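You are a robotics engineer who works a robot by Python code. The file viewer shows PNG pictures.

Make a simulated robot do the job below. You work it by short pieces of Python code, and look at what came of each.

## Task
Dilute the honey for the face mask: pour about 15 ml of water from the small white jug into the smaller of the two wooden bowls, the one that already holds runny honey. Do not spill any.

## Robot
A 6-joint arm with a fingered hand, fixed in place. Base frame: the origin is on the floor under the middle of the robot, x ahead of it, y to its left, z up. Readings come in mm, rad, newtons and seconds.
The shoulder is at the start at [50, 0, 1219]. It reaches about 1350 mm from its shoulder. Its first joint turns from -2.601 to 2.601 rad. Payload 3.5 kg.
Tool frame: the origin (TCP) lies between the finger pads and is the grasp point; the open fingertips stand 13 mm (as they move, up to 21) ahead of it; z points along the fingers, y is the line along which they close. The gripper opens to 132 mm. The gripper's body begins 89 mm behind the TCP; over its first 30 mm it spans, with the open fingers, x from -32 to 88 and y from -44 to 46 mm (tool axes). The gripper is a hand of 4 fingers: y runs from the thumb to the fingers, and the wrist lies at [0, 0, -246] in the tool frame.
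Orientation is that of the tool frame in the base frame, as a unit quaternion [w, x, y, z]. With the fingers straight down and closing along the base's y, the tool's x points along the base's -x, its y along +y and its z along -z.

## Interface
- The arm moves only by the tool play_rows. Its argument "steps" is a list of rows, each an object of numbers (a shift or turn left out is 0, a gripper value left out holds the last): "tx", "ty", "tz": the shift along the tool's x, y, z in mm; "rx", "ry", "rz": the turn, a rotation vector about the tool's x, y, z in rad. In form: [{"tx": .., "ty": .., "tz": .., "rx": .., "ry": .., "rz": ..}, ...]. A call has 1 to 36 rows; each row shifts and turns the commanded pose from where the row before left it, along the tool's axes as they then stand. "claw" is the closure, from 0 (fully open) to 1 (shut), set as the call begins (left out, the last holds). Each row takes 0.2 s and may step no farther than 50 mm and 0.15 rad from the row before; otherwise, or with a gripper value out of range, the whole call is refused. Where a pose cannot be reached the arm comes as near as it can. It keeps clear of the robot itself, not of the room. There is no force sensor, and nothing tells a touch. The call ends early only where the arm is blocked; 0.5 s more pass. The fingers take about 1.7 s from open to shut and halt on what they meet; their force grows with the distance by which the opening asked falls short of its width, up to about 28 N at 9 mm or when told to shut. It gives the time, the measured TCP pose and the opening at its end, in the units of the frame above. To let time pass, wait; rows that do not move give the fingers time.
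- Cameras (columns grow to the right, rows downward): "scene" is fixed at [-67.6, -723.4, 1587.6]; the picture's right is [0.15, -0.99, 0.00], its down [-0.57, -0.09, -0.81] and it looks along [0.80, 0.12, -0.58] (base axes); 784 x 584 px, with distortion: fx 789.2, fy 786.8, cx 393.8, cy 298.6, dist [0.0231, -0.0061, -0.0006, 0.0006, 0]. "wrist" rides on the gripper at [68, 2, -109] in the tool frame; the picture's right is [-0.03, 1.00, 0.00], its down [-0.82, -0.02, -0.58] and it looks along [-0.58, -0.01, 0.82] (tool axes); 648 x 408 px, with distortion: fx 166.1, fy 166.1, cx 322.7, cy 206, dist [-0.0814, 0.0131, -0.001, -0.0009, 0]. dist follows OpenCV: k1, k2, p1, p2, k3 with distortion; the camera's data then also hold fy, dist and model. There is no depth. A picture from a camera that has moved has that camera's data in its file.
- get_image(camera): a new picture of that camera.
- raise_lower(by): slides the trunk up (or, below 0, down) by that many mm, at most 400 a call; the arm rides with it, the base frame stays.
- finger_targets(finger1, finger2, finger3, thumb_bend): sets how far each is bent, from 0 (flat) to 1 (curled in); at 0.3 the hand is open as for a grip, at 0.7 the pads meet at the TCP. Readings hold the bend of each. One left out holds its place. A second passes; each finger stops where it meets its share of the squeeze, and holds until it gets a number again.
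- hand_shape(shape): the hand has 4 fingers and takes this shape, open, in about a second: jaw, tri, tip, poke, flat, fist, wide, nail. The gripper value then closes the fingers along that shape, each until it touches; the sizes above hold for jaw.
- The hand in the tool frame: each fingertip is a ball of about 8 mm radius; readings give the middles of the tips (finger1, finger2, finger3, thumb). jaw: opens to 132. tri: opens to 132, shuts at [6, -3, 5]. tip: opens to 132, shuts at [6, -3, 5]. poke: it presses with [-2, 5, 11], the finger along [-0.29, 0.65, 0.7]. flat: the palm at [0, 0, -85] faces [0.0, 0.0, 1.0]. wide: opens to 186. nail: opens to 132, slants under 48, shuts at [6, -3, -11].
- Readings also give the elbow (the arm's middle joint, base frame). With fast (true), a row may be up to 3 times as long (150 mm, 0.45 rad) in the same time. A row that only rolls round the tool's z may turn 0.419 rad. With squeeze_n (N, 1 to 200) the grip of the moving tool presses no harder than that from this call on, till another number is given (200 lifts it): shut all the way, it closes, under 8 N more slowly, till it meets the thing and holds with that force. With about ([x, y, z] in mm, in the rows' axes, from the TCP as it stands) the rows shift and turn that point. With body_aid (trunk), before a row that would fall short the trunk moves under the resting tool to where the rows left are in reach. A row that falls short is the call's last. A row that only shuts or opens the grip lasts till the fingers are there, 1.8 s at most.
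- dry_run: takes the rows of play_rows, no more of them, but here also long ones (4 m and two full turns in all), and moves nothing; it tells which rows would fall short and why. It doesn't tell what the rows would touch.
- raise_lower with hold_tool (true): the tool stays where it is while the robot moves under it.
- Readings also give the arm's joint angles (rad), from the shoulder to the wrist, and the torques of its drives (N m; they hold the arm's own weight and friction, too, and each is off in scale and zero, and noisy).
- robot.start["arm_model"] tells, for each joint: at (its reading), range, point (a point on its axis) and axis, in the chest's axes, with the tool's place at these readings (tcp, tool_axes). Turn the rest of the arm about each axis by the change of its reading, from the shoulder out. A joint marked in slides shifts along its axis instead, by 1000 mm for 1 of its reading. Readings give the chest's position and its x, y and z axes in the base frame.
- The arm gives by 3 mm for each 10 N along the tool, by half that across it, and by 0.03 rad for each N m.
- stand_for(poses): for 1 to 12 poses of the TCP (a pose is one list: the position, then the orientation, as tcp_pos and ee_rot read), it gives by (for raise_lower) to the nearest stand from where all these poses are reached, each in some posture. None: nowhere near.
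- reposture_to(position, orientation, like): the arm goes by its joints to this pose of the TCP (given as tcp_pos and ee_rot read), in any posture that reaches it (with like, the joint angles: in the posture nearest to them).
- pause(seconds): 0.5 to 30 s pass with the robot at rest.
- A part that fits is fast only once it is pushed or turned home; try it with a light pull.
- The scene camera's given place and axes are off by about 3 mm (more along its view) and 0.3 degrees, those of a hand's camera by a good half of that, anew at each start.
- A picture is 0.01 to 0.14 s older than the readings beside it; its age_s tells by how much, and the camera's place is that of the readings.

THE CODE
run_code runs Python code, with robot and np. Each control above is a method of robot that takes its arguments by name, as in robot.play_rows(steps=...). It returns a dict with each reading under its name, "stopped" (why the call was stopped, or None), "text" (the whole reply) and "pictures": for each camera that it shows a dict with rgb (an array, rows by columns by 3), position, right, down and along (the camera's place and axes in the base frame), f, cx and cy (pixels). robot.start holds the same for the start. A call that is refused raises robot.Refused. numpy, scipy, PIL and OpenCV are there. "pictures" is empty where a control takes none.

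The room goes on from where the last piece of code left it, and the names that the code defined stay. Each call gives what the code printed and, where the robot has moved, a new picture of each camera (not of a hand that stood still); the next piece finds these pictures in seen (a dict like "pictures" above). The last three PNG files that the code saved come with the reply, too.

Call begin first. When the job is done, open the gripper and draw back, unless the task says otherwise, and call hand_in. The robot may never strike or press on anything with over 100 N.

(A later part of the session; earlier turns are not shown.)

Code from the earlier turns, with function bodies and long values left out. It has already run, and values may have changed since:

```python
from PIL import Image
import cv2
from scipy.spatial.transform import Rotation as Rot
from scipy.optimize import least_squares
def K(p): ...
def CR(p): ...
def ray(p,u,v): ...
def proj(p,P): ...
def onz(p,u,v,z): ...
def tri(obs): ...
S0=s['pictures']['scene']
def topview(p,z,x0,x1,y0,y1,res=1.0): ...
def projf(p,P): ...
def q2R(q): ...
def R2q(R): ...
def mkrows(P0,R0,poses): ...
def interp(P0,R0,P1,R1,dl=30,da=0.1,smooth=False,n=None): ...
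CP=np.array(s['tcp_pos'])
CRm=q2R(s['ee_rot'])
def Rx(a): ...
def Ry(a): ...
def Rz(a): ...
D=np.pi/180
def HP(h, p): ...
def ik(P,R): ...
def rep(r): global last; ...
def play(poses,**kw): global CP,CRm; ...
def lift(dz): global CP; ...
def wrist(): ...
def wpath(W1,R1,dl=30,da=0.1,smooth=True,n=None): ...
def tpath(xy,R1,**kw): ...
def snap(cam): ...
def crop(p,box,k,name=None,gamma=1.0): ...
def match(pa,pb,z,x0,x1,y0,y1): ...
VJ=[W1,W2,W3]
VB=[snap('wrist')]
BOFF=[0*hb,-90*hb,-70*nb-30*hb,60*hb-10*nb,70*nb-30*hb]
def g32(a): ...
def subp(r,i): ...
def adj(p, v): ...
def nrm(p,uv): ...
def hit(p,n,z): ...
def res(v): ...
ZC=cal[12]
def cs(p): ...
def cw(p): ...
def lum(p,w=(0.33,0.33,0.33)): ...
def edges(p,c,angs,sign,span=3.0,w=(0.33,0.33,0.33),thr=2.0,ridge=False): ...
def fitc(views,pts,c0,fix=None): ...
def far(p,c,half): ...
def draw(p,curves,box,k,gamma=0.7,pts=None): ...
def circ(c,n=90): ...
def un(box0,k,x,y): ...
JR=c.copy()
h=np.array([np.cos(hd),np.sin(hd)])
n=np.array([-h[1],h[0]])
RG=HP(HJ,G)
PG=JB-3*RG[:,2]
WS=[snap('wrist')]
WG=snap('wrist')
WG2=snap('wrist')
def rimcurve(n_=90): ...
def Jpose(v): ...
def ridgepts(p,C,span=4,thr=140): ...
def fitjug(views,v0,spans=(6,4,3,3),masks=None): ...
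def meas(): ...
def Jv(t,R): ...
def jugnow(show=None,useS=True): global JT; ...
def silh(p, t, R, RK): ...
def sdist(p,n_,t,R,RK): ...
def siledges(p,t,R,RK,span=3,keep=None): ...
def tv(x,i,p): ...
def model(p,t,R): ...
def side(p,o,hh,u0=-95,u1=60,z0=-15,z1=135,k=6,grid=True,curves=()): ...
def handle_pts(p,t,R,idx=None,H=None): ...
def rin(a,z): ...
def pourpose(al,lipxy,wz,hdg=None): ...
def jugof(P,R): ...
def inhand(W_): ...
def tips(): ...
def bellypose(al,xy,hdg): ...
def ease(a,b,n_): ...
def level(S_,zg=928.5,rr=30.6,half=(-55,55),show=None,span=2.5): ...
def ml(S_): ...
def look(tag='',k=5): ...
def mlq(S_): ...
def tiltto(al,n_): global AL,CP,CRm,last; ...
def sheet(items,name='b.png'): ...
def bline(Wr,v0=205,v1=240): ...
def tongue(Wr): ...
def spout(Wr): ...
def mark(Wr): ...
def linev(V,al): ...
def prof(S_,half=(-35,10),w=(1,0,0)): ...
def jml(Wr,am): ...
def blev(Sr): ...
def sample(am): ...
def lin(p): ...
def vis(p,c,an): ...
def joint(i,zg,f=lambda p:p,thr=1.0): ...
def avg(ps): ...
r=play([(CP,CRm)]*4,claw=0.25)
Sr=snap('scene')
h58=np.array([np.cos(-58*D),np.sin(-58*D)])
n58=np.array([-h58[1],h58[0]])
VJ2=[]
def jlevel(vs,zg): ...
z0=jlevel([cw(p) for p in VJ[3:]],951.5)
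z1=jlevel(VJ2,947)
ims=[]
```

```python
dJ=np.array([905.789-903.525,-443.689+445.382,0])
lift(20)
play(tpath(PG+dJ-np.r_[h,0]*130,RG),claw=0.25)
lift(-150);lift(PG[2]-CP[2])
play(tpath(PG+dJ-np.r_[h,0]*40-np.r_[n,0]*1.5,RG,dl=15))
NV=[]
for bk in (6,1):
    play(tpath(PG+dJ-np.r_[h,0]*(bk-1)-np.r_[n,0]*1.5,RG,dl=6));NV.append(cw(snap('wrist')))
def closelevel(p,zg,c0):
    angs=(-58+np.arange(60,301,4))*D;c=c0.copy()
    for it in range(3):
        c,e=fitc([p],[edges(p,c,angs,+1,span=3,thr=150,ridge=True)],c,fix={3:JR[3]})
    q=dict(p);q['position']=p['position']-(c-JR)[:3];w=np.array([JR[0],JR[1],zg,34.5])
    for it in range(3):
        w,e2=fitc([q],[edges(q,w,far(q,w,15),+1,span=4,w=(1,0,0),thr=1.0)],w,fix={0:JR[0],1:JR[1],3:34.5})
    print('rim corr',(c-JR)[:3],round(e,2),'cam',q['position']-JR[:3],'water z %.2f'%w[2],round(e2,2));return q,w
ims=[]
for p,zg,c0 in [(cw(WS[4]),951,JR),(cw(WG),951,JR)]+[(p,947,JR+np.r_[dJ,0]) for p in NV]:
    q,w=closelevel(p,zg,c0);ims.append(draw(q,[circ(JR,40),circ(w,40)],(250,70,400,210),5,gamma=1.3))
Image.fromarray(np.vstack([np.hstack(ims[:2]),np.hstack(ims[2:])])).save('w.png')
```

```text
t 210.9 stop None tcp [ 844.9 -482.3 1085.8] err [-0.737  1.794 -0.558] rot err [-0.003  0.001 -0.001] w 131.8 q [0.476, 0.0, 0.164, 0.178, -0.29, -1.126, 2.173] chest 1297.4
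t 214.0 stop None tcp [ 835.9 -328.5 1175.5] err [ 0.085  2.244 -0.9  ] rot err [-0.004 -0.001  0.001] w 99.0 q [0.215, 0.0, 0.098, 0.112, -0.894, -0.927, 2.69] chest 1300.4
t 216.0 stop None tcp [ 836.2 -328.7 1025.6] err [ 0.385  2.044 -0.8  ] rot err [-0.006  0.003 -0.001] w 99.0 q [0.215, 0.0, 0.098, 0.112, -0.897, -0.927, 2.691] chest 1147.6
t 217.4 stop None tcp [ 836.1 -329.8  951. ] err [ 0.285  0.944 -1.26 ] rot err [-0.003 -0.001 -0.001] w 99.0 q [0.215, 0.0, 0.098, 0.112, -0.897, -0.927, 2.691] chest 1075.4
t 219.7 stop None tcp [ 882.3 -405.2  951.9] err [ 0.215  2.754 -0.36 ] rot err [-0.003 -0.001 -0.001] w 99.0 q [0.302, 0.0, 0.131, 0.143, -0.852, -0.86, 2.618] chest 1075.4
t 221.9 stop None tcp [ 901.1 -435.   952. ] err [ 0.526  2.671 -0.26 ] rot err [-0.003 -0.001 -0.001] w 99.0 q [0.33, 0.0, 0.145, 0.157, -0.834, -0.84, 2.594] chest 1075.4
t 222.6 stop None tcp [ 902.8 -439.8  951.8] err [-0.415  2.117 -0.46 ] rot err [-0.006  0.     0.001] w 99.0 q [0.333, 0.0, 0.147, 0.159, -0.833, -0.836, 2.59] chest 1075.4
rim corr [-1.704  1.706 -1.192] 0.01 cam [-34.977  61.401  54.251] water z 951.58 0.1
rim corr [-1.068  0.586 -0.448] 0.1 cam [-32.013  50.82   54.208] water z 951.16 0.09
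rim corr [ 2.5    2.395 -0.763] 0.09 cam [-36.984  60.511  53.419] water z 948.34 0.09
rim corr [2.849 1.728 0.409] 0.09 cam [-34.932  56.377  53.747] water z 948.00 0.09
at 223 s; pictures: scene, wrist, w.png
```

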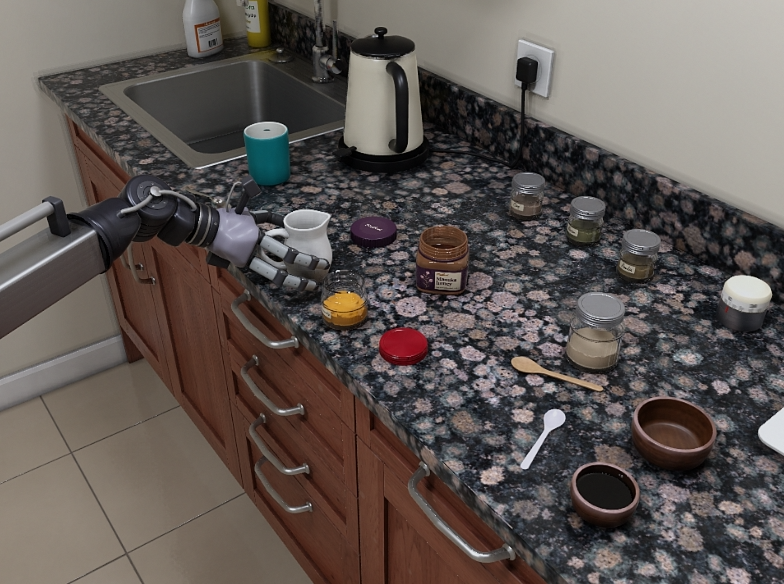

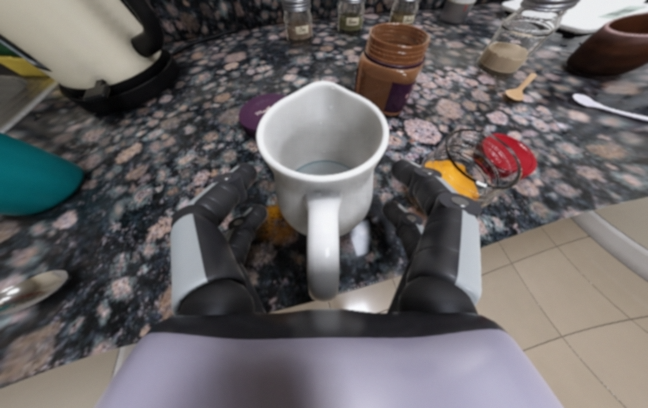

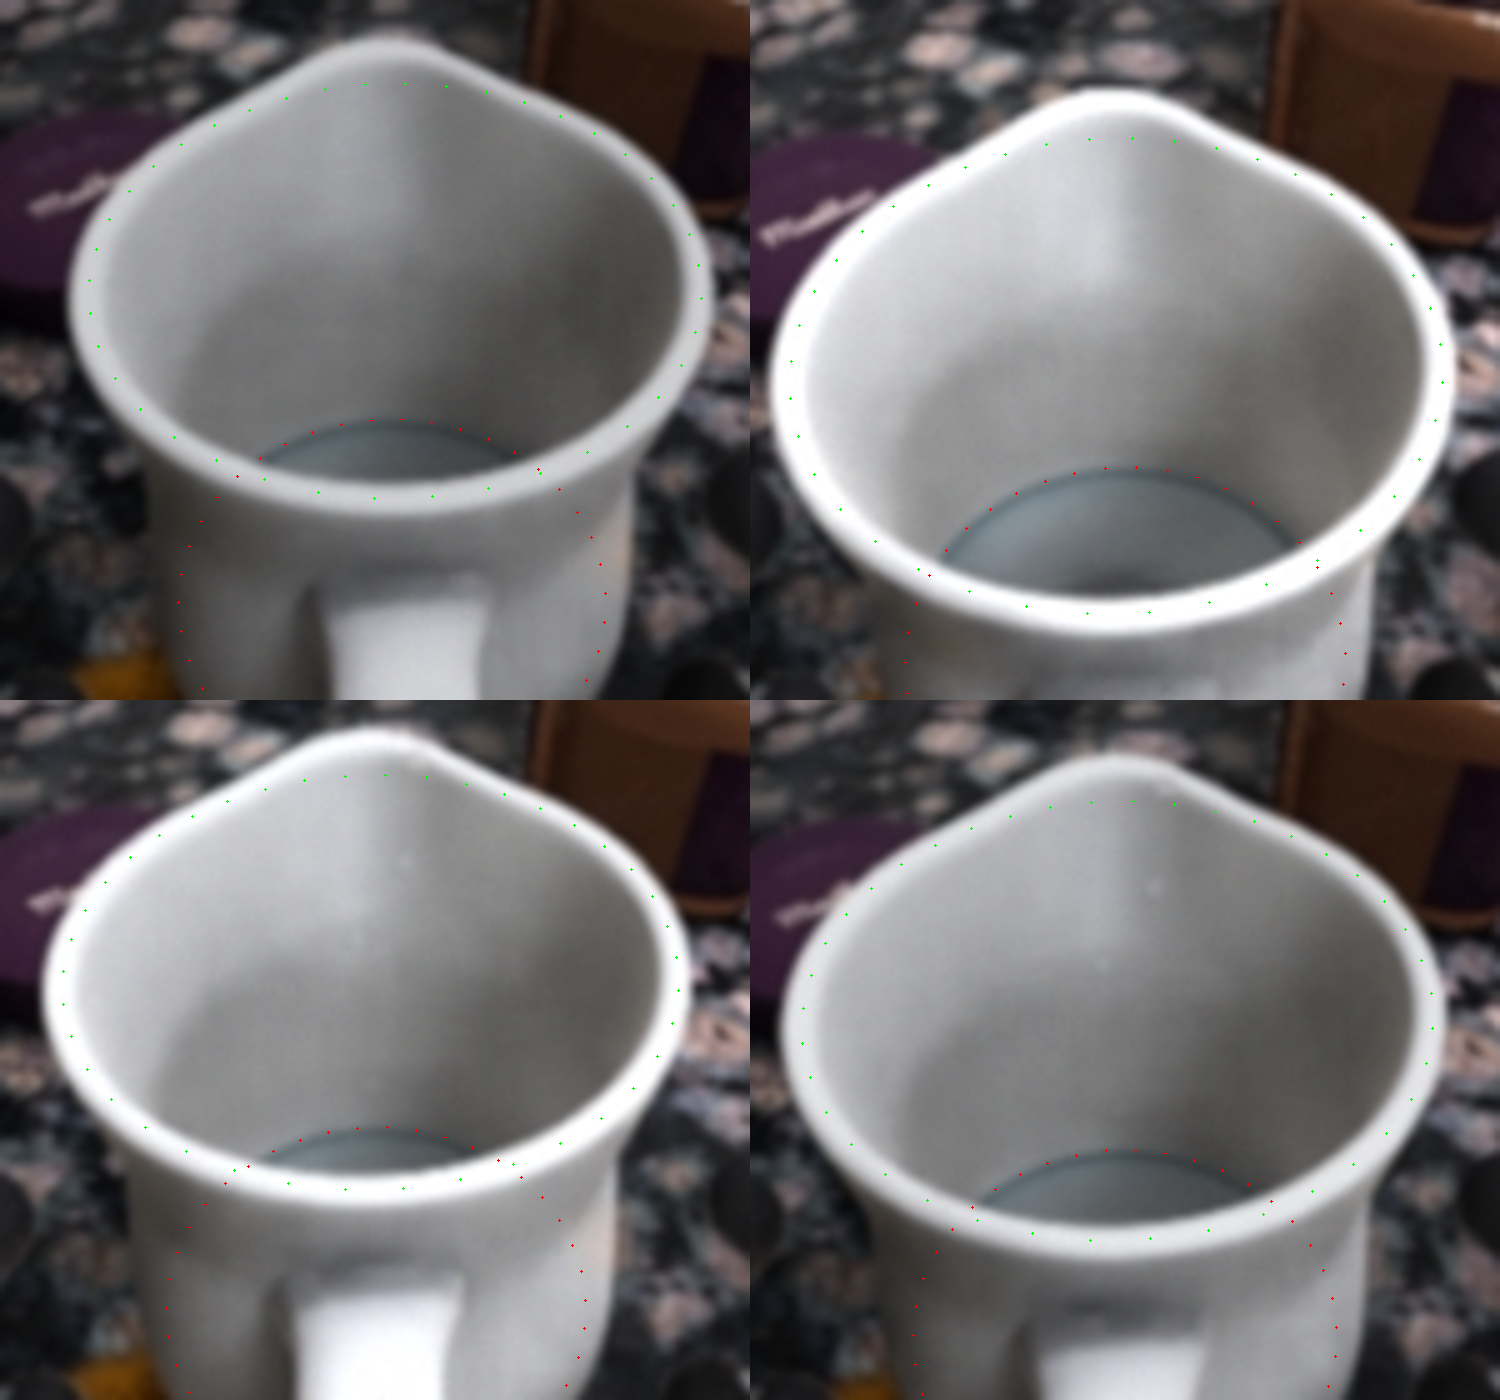

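```python
def regto(p,ref,zones,free=None):
    # refine the pose of p against ref on the counter plane
    q=dict(p)
    for it in range(2):
        A=[];Bq=[]
        ga,gb=g32(topview(ref,ZC,*zones)),g32(topview(q,ZC,*zones));x0,x1,y0,y1=zones
        for i in range(30,x1-x0-30,18):
            for j in range(30,y1-y0-30,18):
                P=np.array([x1-i,y1-j,ZC])
                if P[0]-P[1]<1255: continue
                c_=CR(q)@(P-q['position'])
                if c_[2]<0 or np.hypot(c_[0],c_[1])/c_[2]>1.9: continue
                uv=projf(q,P)[0]
                if not(20<uv[0]<628 and 15<uv[1]<260) or (150<uv[0]<540 and uv[1]>125) or (225<uv[0]<440): continue
                rr=cv2.matchTemplate(gb[i-24:i+25,j-24:j+25],ga[i-16:i+17,j-16:j+17],cv2.TM_CCOEFF_NORMED);m=np.unravel_index(rr.argmax(),rr.shape)
                d=subp(rr,m)
                if rr.max()<0.95 or d is None: continue
                A.append(P);Bq.append(projf(q,P-[d[0]-8,d[1]-8,0])[0])
        A=np.array(A);Bq=np.array(Bq)
        so=least_squares(lambda v:(projf(adj(q,v),A)-Bq).ravel(),np.zeros(6),loss='cauchy',f_scale=0.15,x_scale=[1,1,1,.003,.003,.003]);q=adj(q,so.x)
    print('  reg n',len(A),'res',np.median(np.abs(so.fun)).round(3),'shift',q['position']-p['position'],'rot',Rot.from_matrix(CR(q)@CR(p).T).as_rotvec().round(4));return q
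def rimmid(p,c):
    angs=(-58+np.arange(60,301,3))*D
    for it in range(3):
        co=c+[0,0,0,1.5];pts=edges(p,co,angs,-1,span=1.5,thr=5)
        ci=c-[0,0,0,1.5];pti=edges(p,ci,angs,+1,span=1.5,thr=3)
        no,ni=nrm(p,pts),nrm(p,pti)
        f=lambda v:np.r_[np.linalg.norm(hit(p,no,v[2])[:,:2]-v[:2],axis=1)-JR[3]-v[3],np.linalg.norm(hit(p,ni,v[2])[:,:2]-v[:2],axis=1)-JR[3]+v[3]]
        so=least_squares(f,np.r_[c[:3],1.5],loss='soft_l1',f_scale=0.2);c=np.r_[so.x[:3],JR[3]]
    return c
ref=cw(WS[4]);res_=[]
for nm,p,zg,c0 in [('before',cw(WS[4]),951,JR),('before',cw(WG),951,JR),('before',cw(WG2),951,JR)][:2]+[('after',p,947,JR+np.r_[dJ,0]) for p in NV]:
    q=regto(p,ref,(650,1300,-850,-150));c=rimmid(q,c0.copy());w=np.array([c[0],c[1],zg,34.5])
    for it in range(3): w,e2=fitc([q],[edges(q,w,far(q,w,15),+1,span=3,w=(1,0,0),thr=1.0)],w,fix={0:c[0],1:c[1],3:34.5})
    print(nm,'rim',c[:3],'water z %.2f'%w[2],'below rim %.2f'%(c[2]-w[2]))
play(tpath(PG+dJ-np.r_[h,0]*130,RG,dl=20));lift(100);lift(1299-wrist()[2])
play(tpath((520,-863),HP(-75,60)),claw=0.0);lift(-70)
VB2=[]
for off in BOFF:
    play(tpath(np.array([520,-863])+off,HP(-75,60)));VB2.append(snap('wrist'))
rows=[]
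for vs in (VB[1:],VB2):
    row=[]
    for p in vs:
        c=projf(p,[520,-863,935])[0].astype(int);row.append(np.array(crop(p,(c[0]-36,c[1]-36,c[0]+36,c[1]+36),5,gamma=0.5)))
    rows.append(np.hstack(row))
Image.fromarray(np.vstack(rows)).save('w.png')
```

```text
reg n 243 res 0.005 shift [ 0.008  0.005 -0.002] rot [-0. -0. -0.]
before rim [ 901.962 -442.978 1011.642] water z 950.66 below rim 60.98
  reg n 233 res 0.028 shift [-0.501  1.218 -0.693] rot [-0.    -0.001 -0.001]
before rim [ 901.999 -442.993 1011.574] water z 950.31 below rim 61.26
  reg n 244 res 0.021 shift [-0.846  0.373 -0.16 ] rot [ 0.003  0.001 -0.002]
after rim [ 905.229 -441.872 1011.718] water z 947.20 below rim 64.52
  reg n 238 res 0.024 shift [-1.147  1.036 -1.448] rot [ 0.002 -0.    -0.001]
after rim [ 905.253 -441.897 1011.656] water z 946.98 below rim 64.68
t 225.2 stop None tcp [ 835.9 -327.5  952.4] err [0.085 3.244 0.14 ] rot err [-0.004  0.002 -0.   ] w 99.0 q [0.213, 0.0, 0.099, 0.11, -0.899, -0.927, 2.693] chest 1075.4
t 226.8 stop None tcp [ 836.1 -328.4 1051.1] err [ 0.285  2.344 -1.16 ] rot err [-0.004  0.002 -0.   ] w 99.0 q [0.213, 0.0, 0.099, 0.112, -0.897, -0.927, 2.691] chest 1174.7
t 228.8 stop None tcp [ 836.1 -327.3 1176.2] err [0.285 3.444 0.2  ] rot err [-0.003 -0.001 -0.001] w 99.0 q [0.213, 0.0, 0.099, 0.112, -0.895, -0.929, 2.691] chest 1298.7
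t 235.8 stop None tcp [ 519.6 -858.5 1084.8] err [-0.4    4.5   -1.158] rot err [0.004 0.001 0.004] w 132.0 q [1.038, 0.0, 0.185, 0.195, -0.15, -1.068, 1.883] chest 1298.6
t 237.2 stop None tcp [ 519.3 -858.5 1015.5] err [-0.7    4.5   -0.458] rot err [0.004 0.001 0.004] w 132.0 q [1.038, 0.0, 0.185, 0.195, -0.152, -1.066, 1.885] chest 1229.8
t 237.5 stop None tcp [ 519.3 -858.5 1015.4] err [-0.7    4.5   -0.558] rot err [0.004 0.001 0.004] w 132.0 q [1.038, 0.0, 0.185, 0.195, -0.15, -1.066, 1.883] chest 1229.8
t 239.0 stop None tcp [ 496.4 -770.4 1015.3] err [-0.306  5.667 -0.658] rot err [0.003 0.001 0.006] w 132.0 q [1.007, 0.0, 0.141, 0.15, -0.169, -1.07, 1.92] chest 1229.8
t 240.4 stop None tcp [ 443.7 -848.  1014.6] err [-0.921  4.14  -1.358] rot err [0.003 0.001 0.006] w 132.0 q [1.112, 0.0, 0.162, 0.173, -0.108, -1.059, 1.799] chest 1229.8
t 241.9 stop None tcp [ 524.5 -919.8 1015.1] err [-1.37   3.744 -0.858] rot err [0.004 0.001 0.004] w 132.0 q [1.066, 0.0, 0.213, 0.222, -0.136, -1.063, 1.852] chest 1229.8
t 243.8 stop None tcp [ 578.8 -812.9 1014.2] err [-1.05   3.005 -1.758] rot err [0.004 0.001 0.004] w 132.0 q [0.949, 0.0, 0.182, 0.19, -0.199, -1.082, 1.984] chest 1229.8
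at 244 s; pictures: scene, wrist, w.png
```

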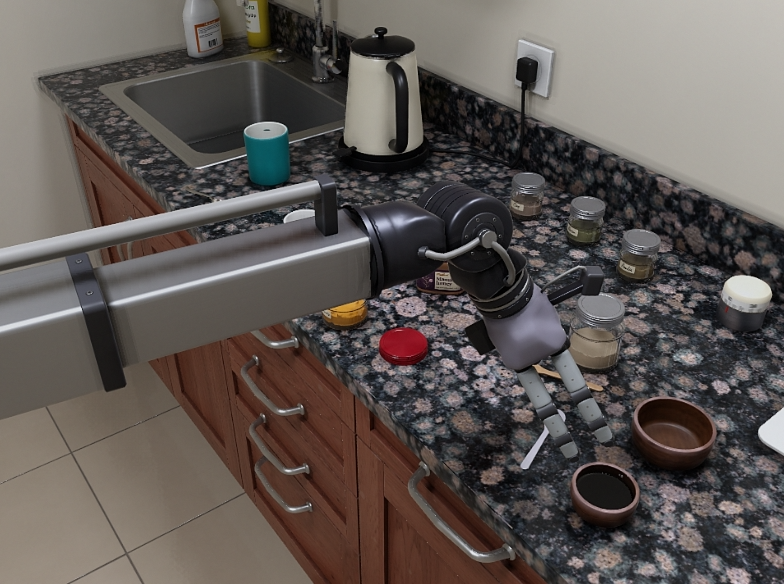

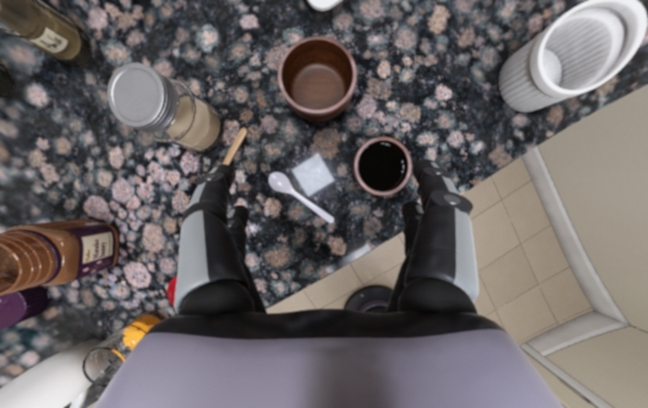

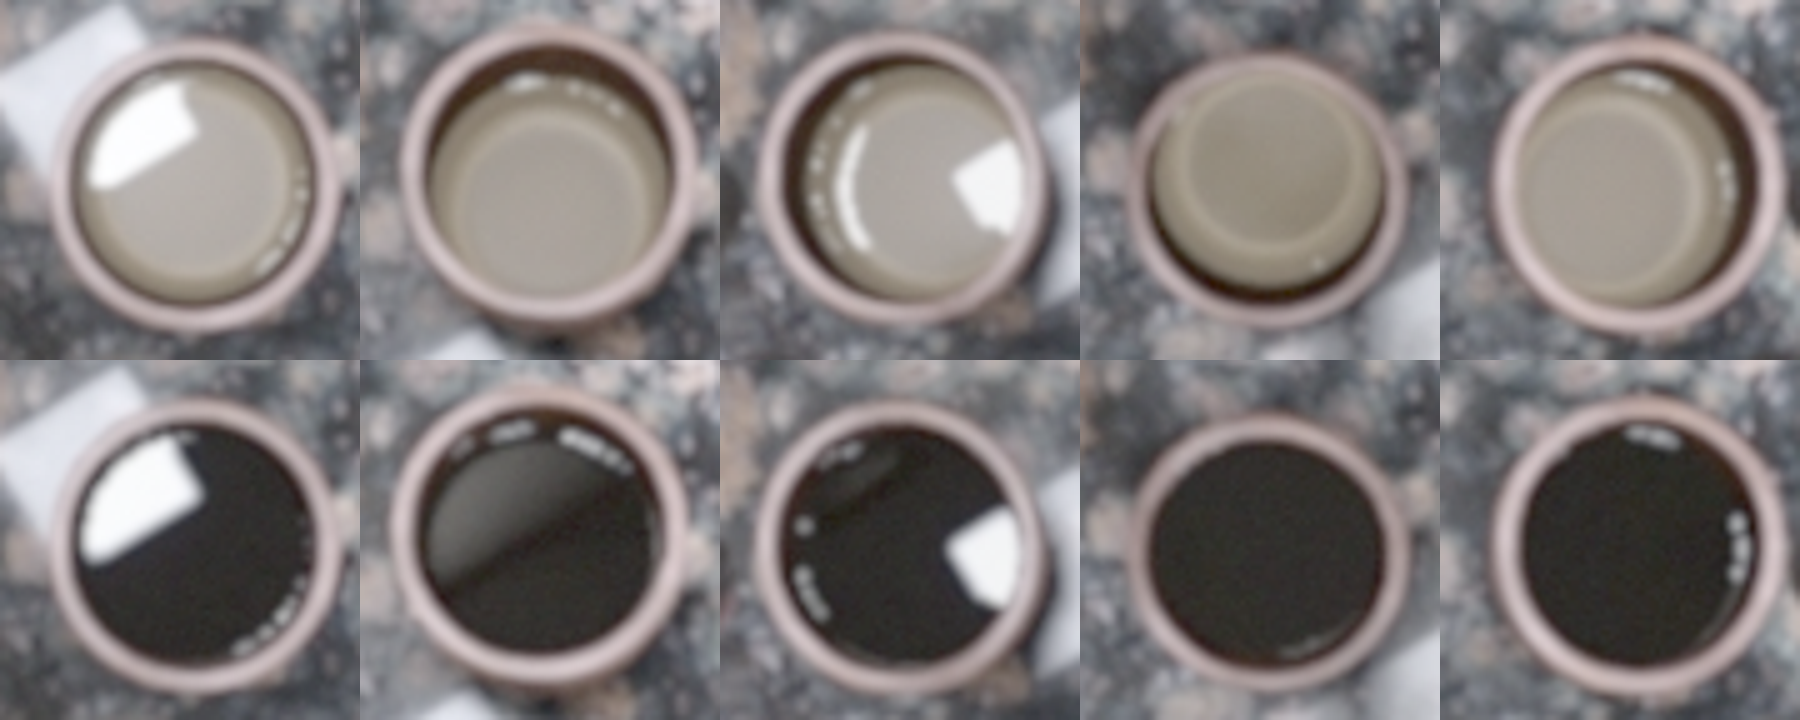

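```python
a_=topview(cw(VB[1]),ZC,440,640,-960,-740,0.25);b_=topview(cw(VB2[0]),ZC,440,640,-960,-740,0.25)
Image.fromarray((255*(np.hstack([a_,b_])/255.)**0.7).astype(np.uint8)).save('w.png')
lift(70)
play(tpath((760,-230),HP(-40,70)))
rep(robot.pause(seconds=2))
SF=snap('scene')
A=cv2.GaussianBlur(S0['rgb'].astype(np.float32),(0,0),0.8);Bf=cv2.GaussianBlur(SF['rgb'].astype(np.float32),(0,0),0.8)
Bf*=np.median(A[300:,400:])/np.median(Bf[300:,400:])
Image.fromarray(np.clip(np.abs(A-Bf)*5,0,255).astype(np.uint8)).resize((1568,1168),Image.BICUBIC).save('b.png')
```

```text
t 245.1 stop None tcp [ 578.1 -812.4 1086.2] err [-1.75   3.505  0.242] rot err [0.001 0.001 0.003] w 132.0 q [0.949, 0.0, 0.182, 0.19, -0.199, -1.082, 1.984] chest 1298.3
t 251.2 stop None tcp [ 762.7 -226.6 1067.3] err [ 2.7    3.4   -0.536] rot err [-0.001 -0.001  0.011] w 132.0 q [0.26, 0.0, 0.091, 0.099, -0.155, -1.257, 2.044] chest 1298.1
t 253.2 stop None tcp [ 762.7 -226.6 1067.4] err [ 2.7    3.4   -0.436] rot err [-0.003  0.002  0.011] w 132.0 q [0.26, 0.0, 0.091, 0.099, -0.155, -1.255, 2.042] chest 1298.1
at 253 s; pictures: scene, wrist, w.png, b.png
```

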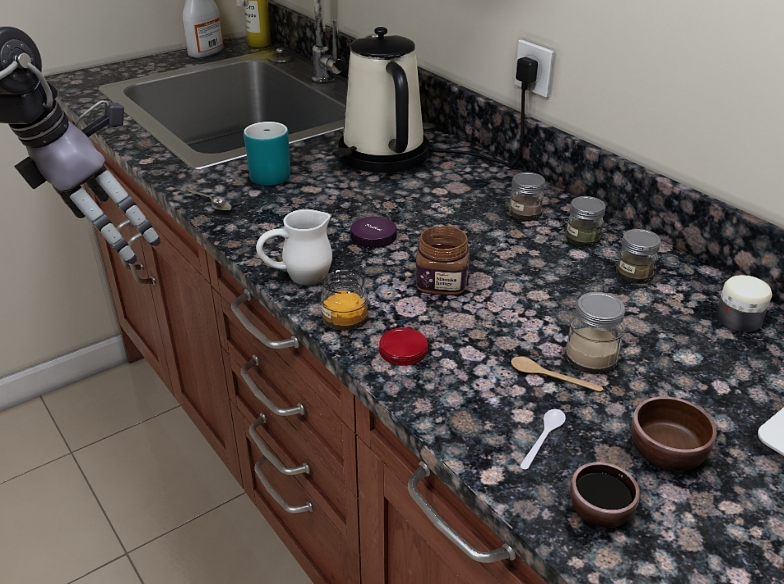

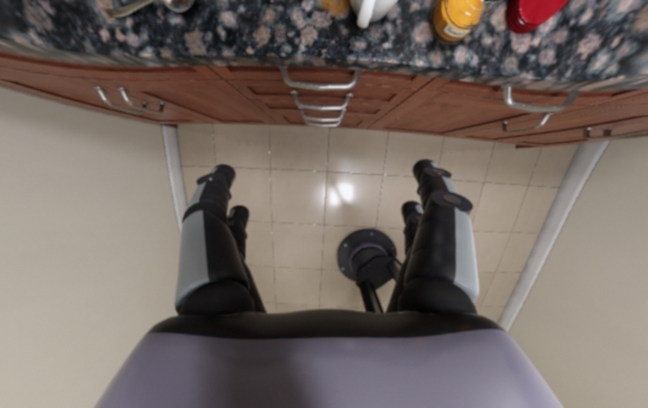

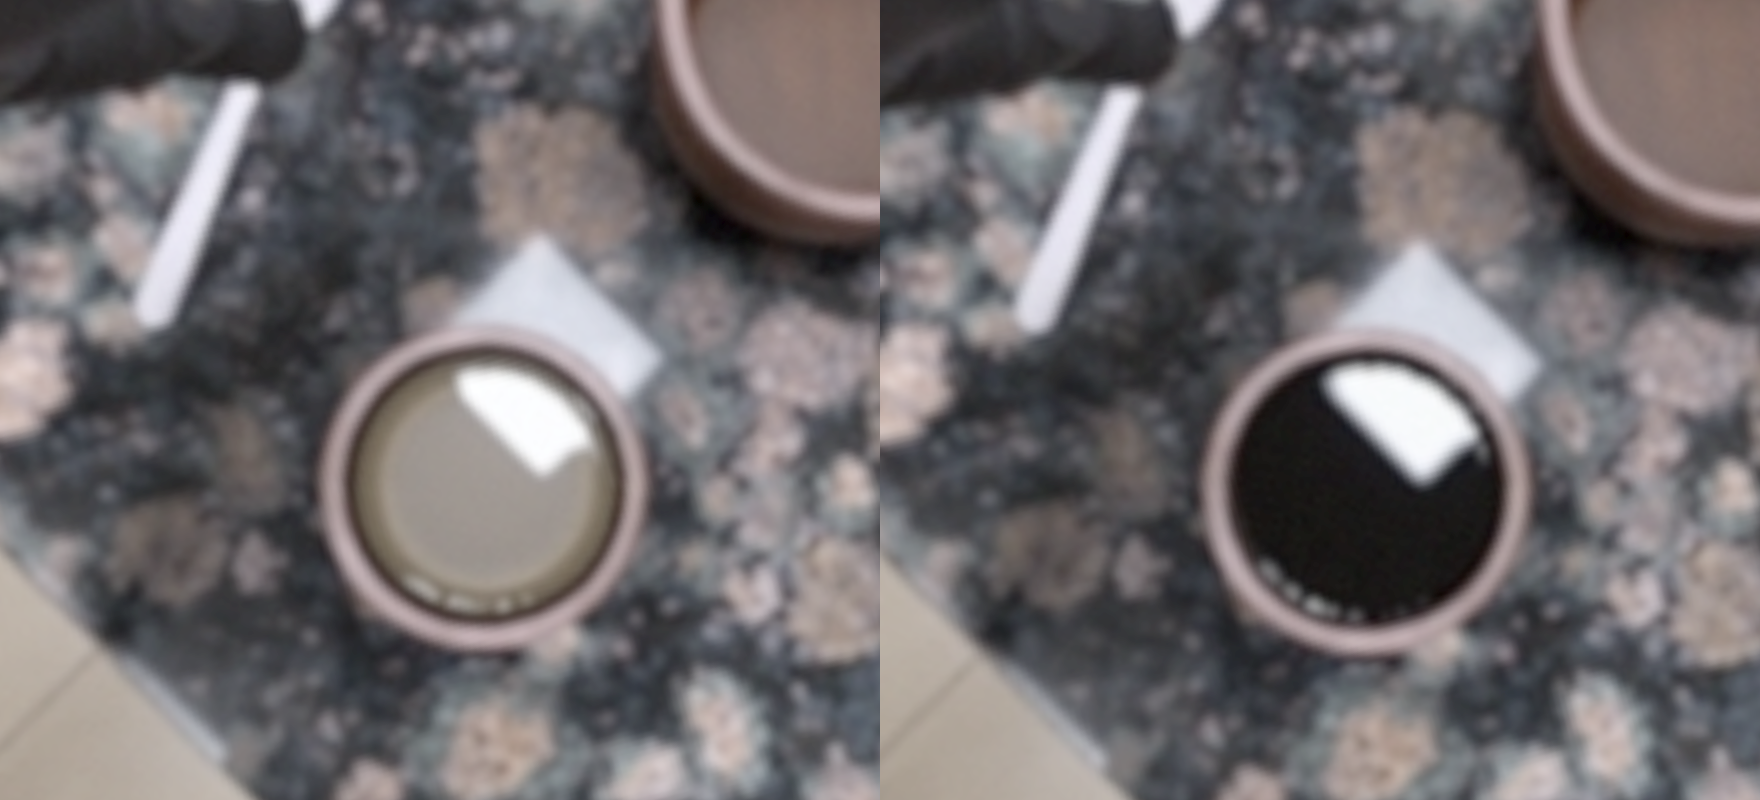

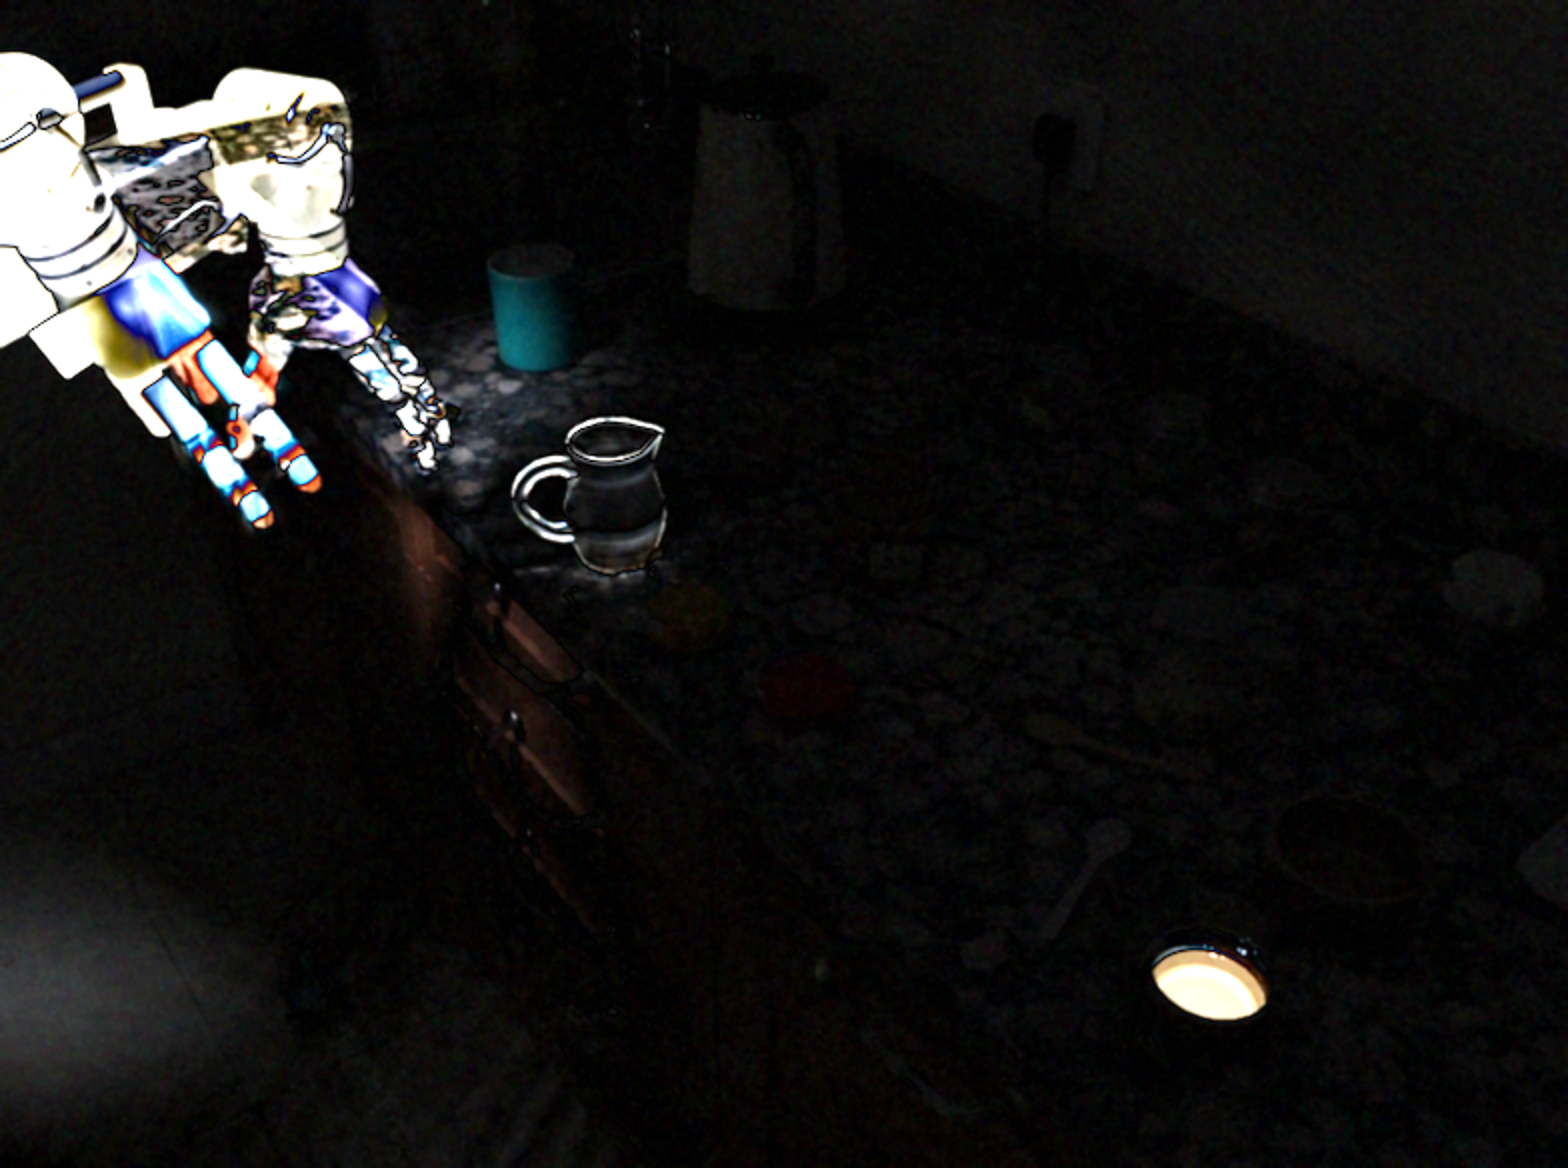

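Request:
hand_in()

```text
Handed in.
```

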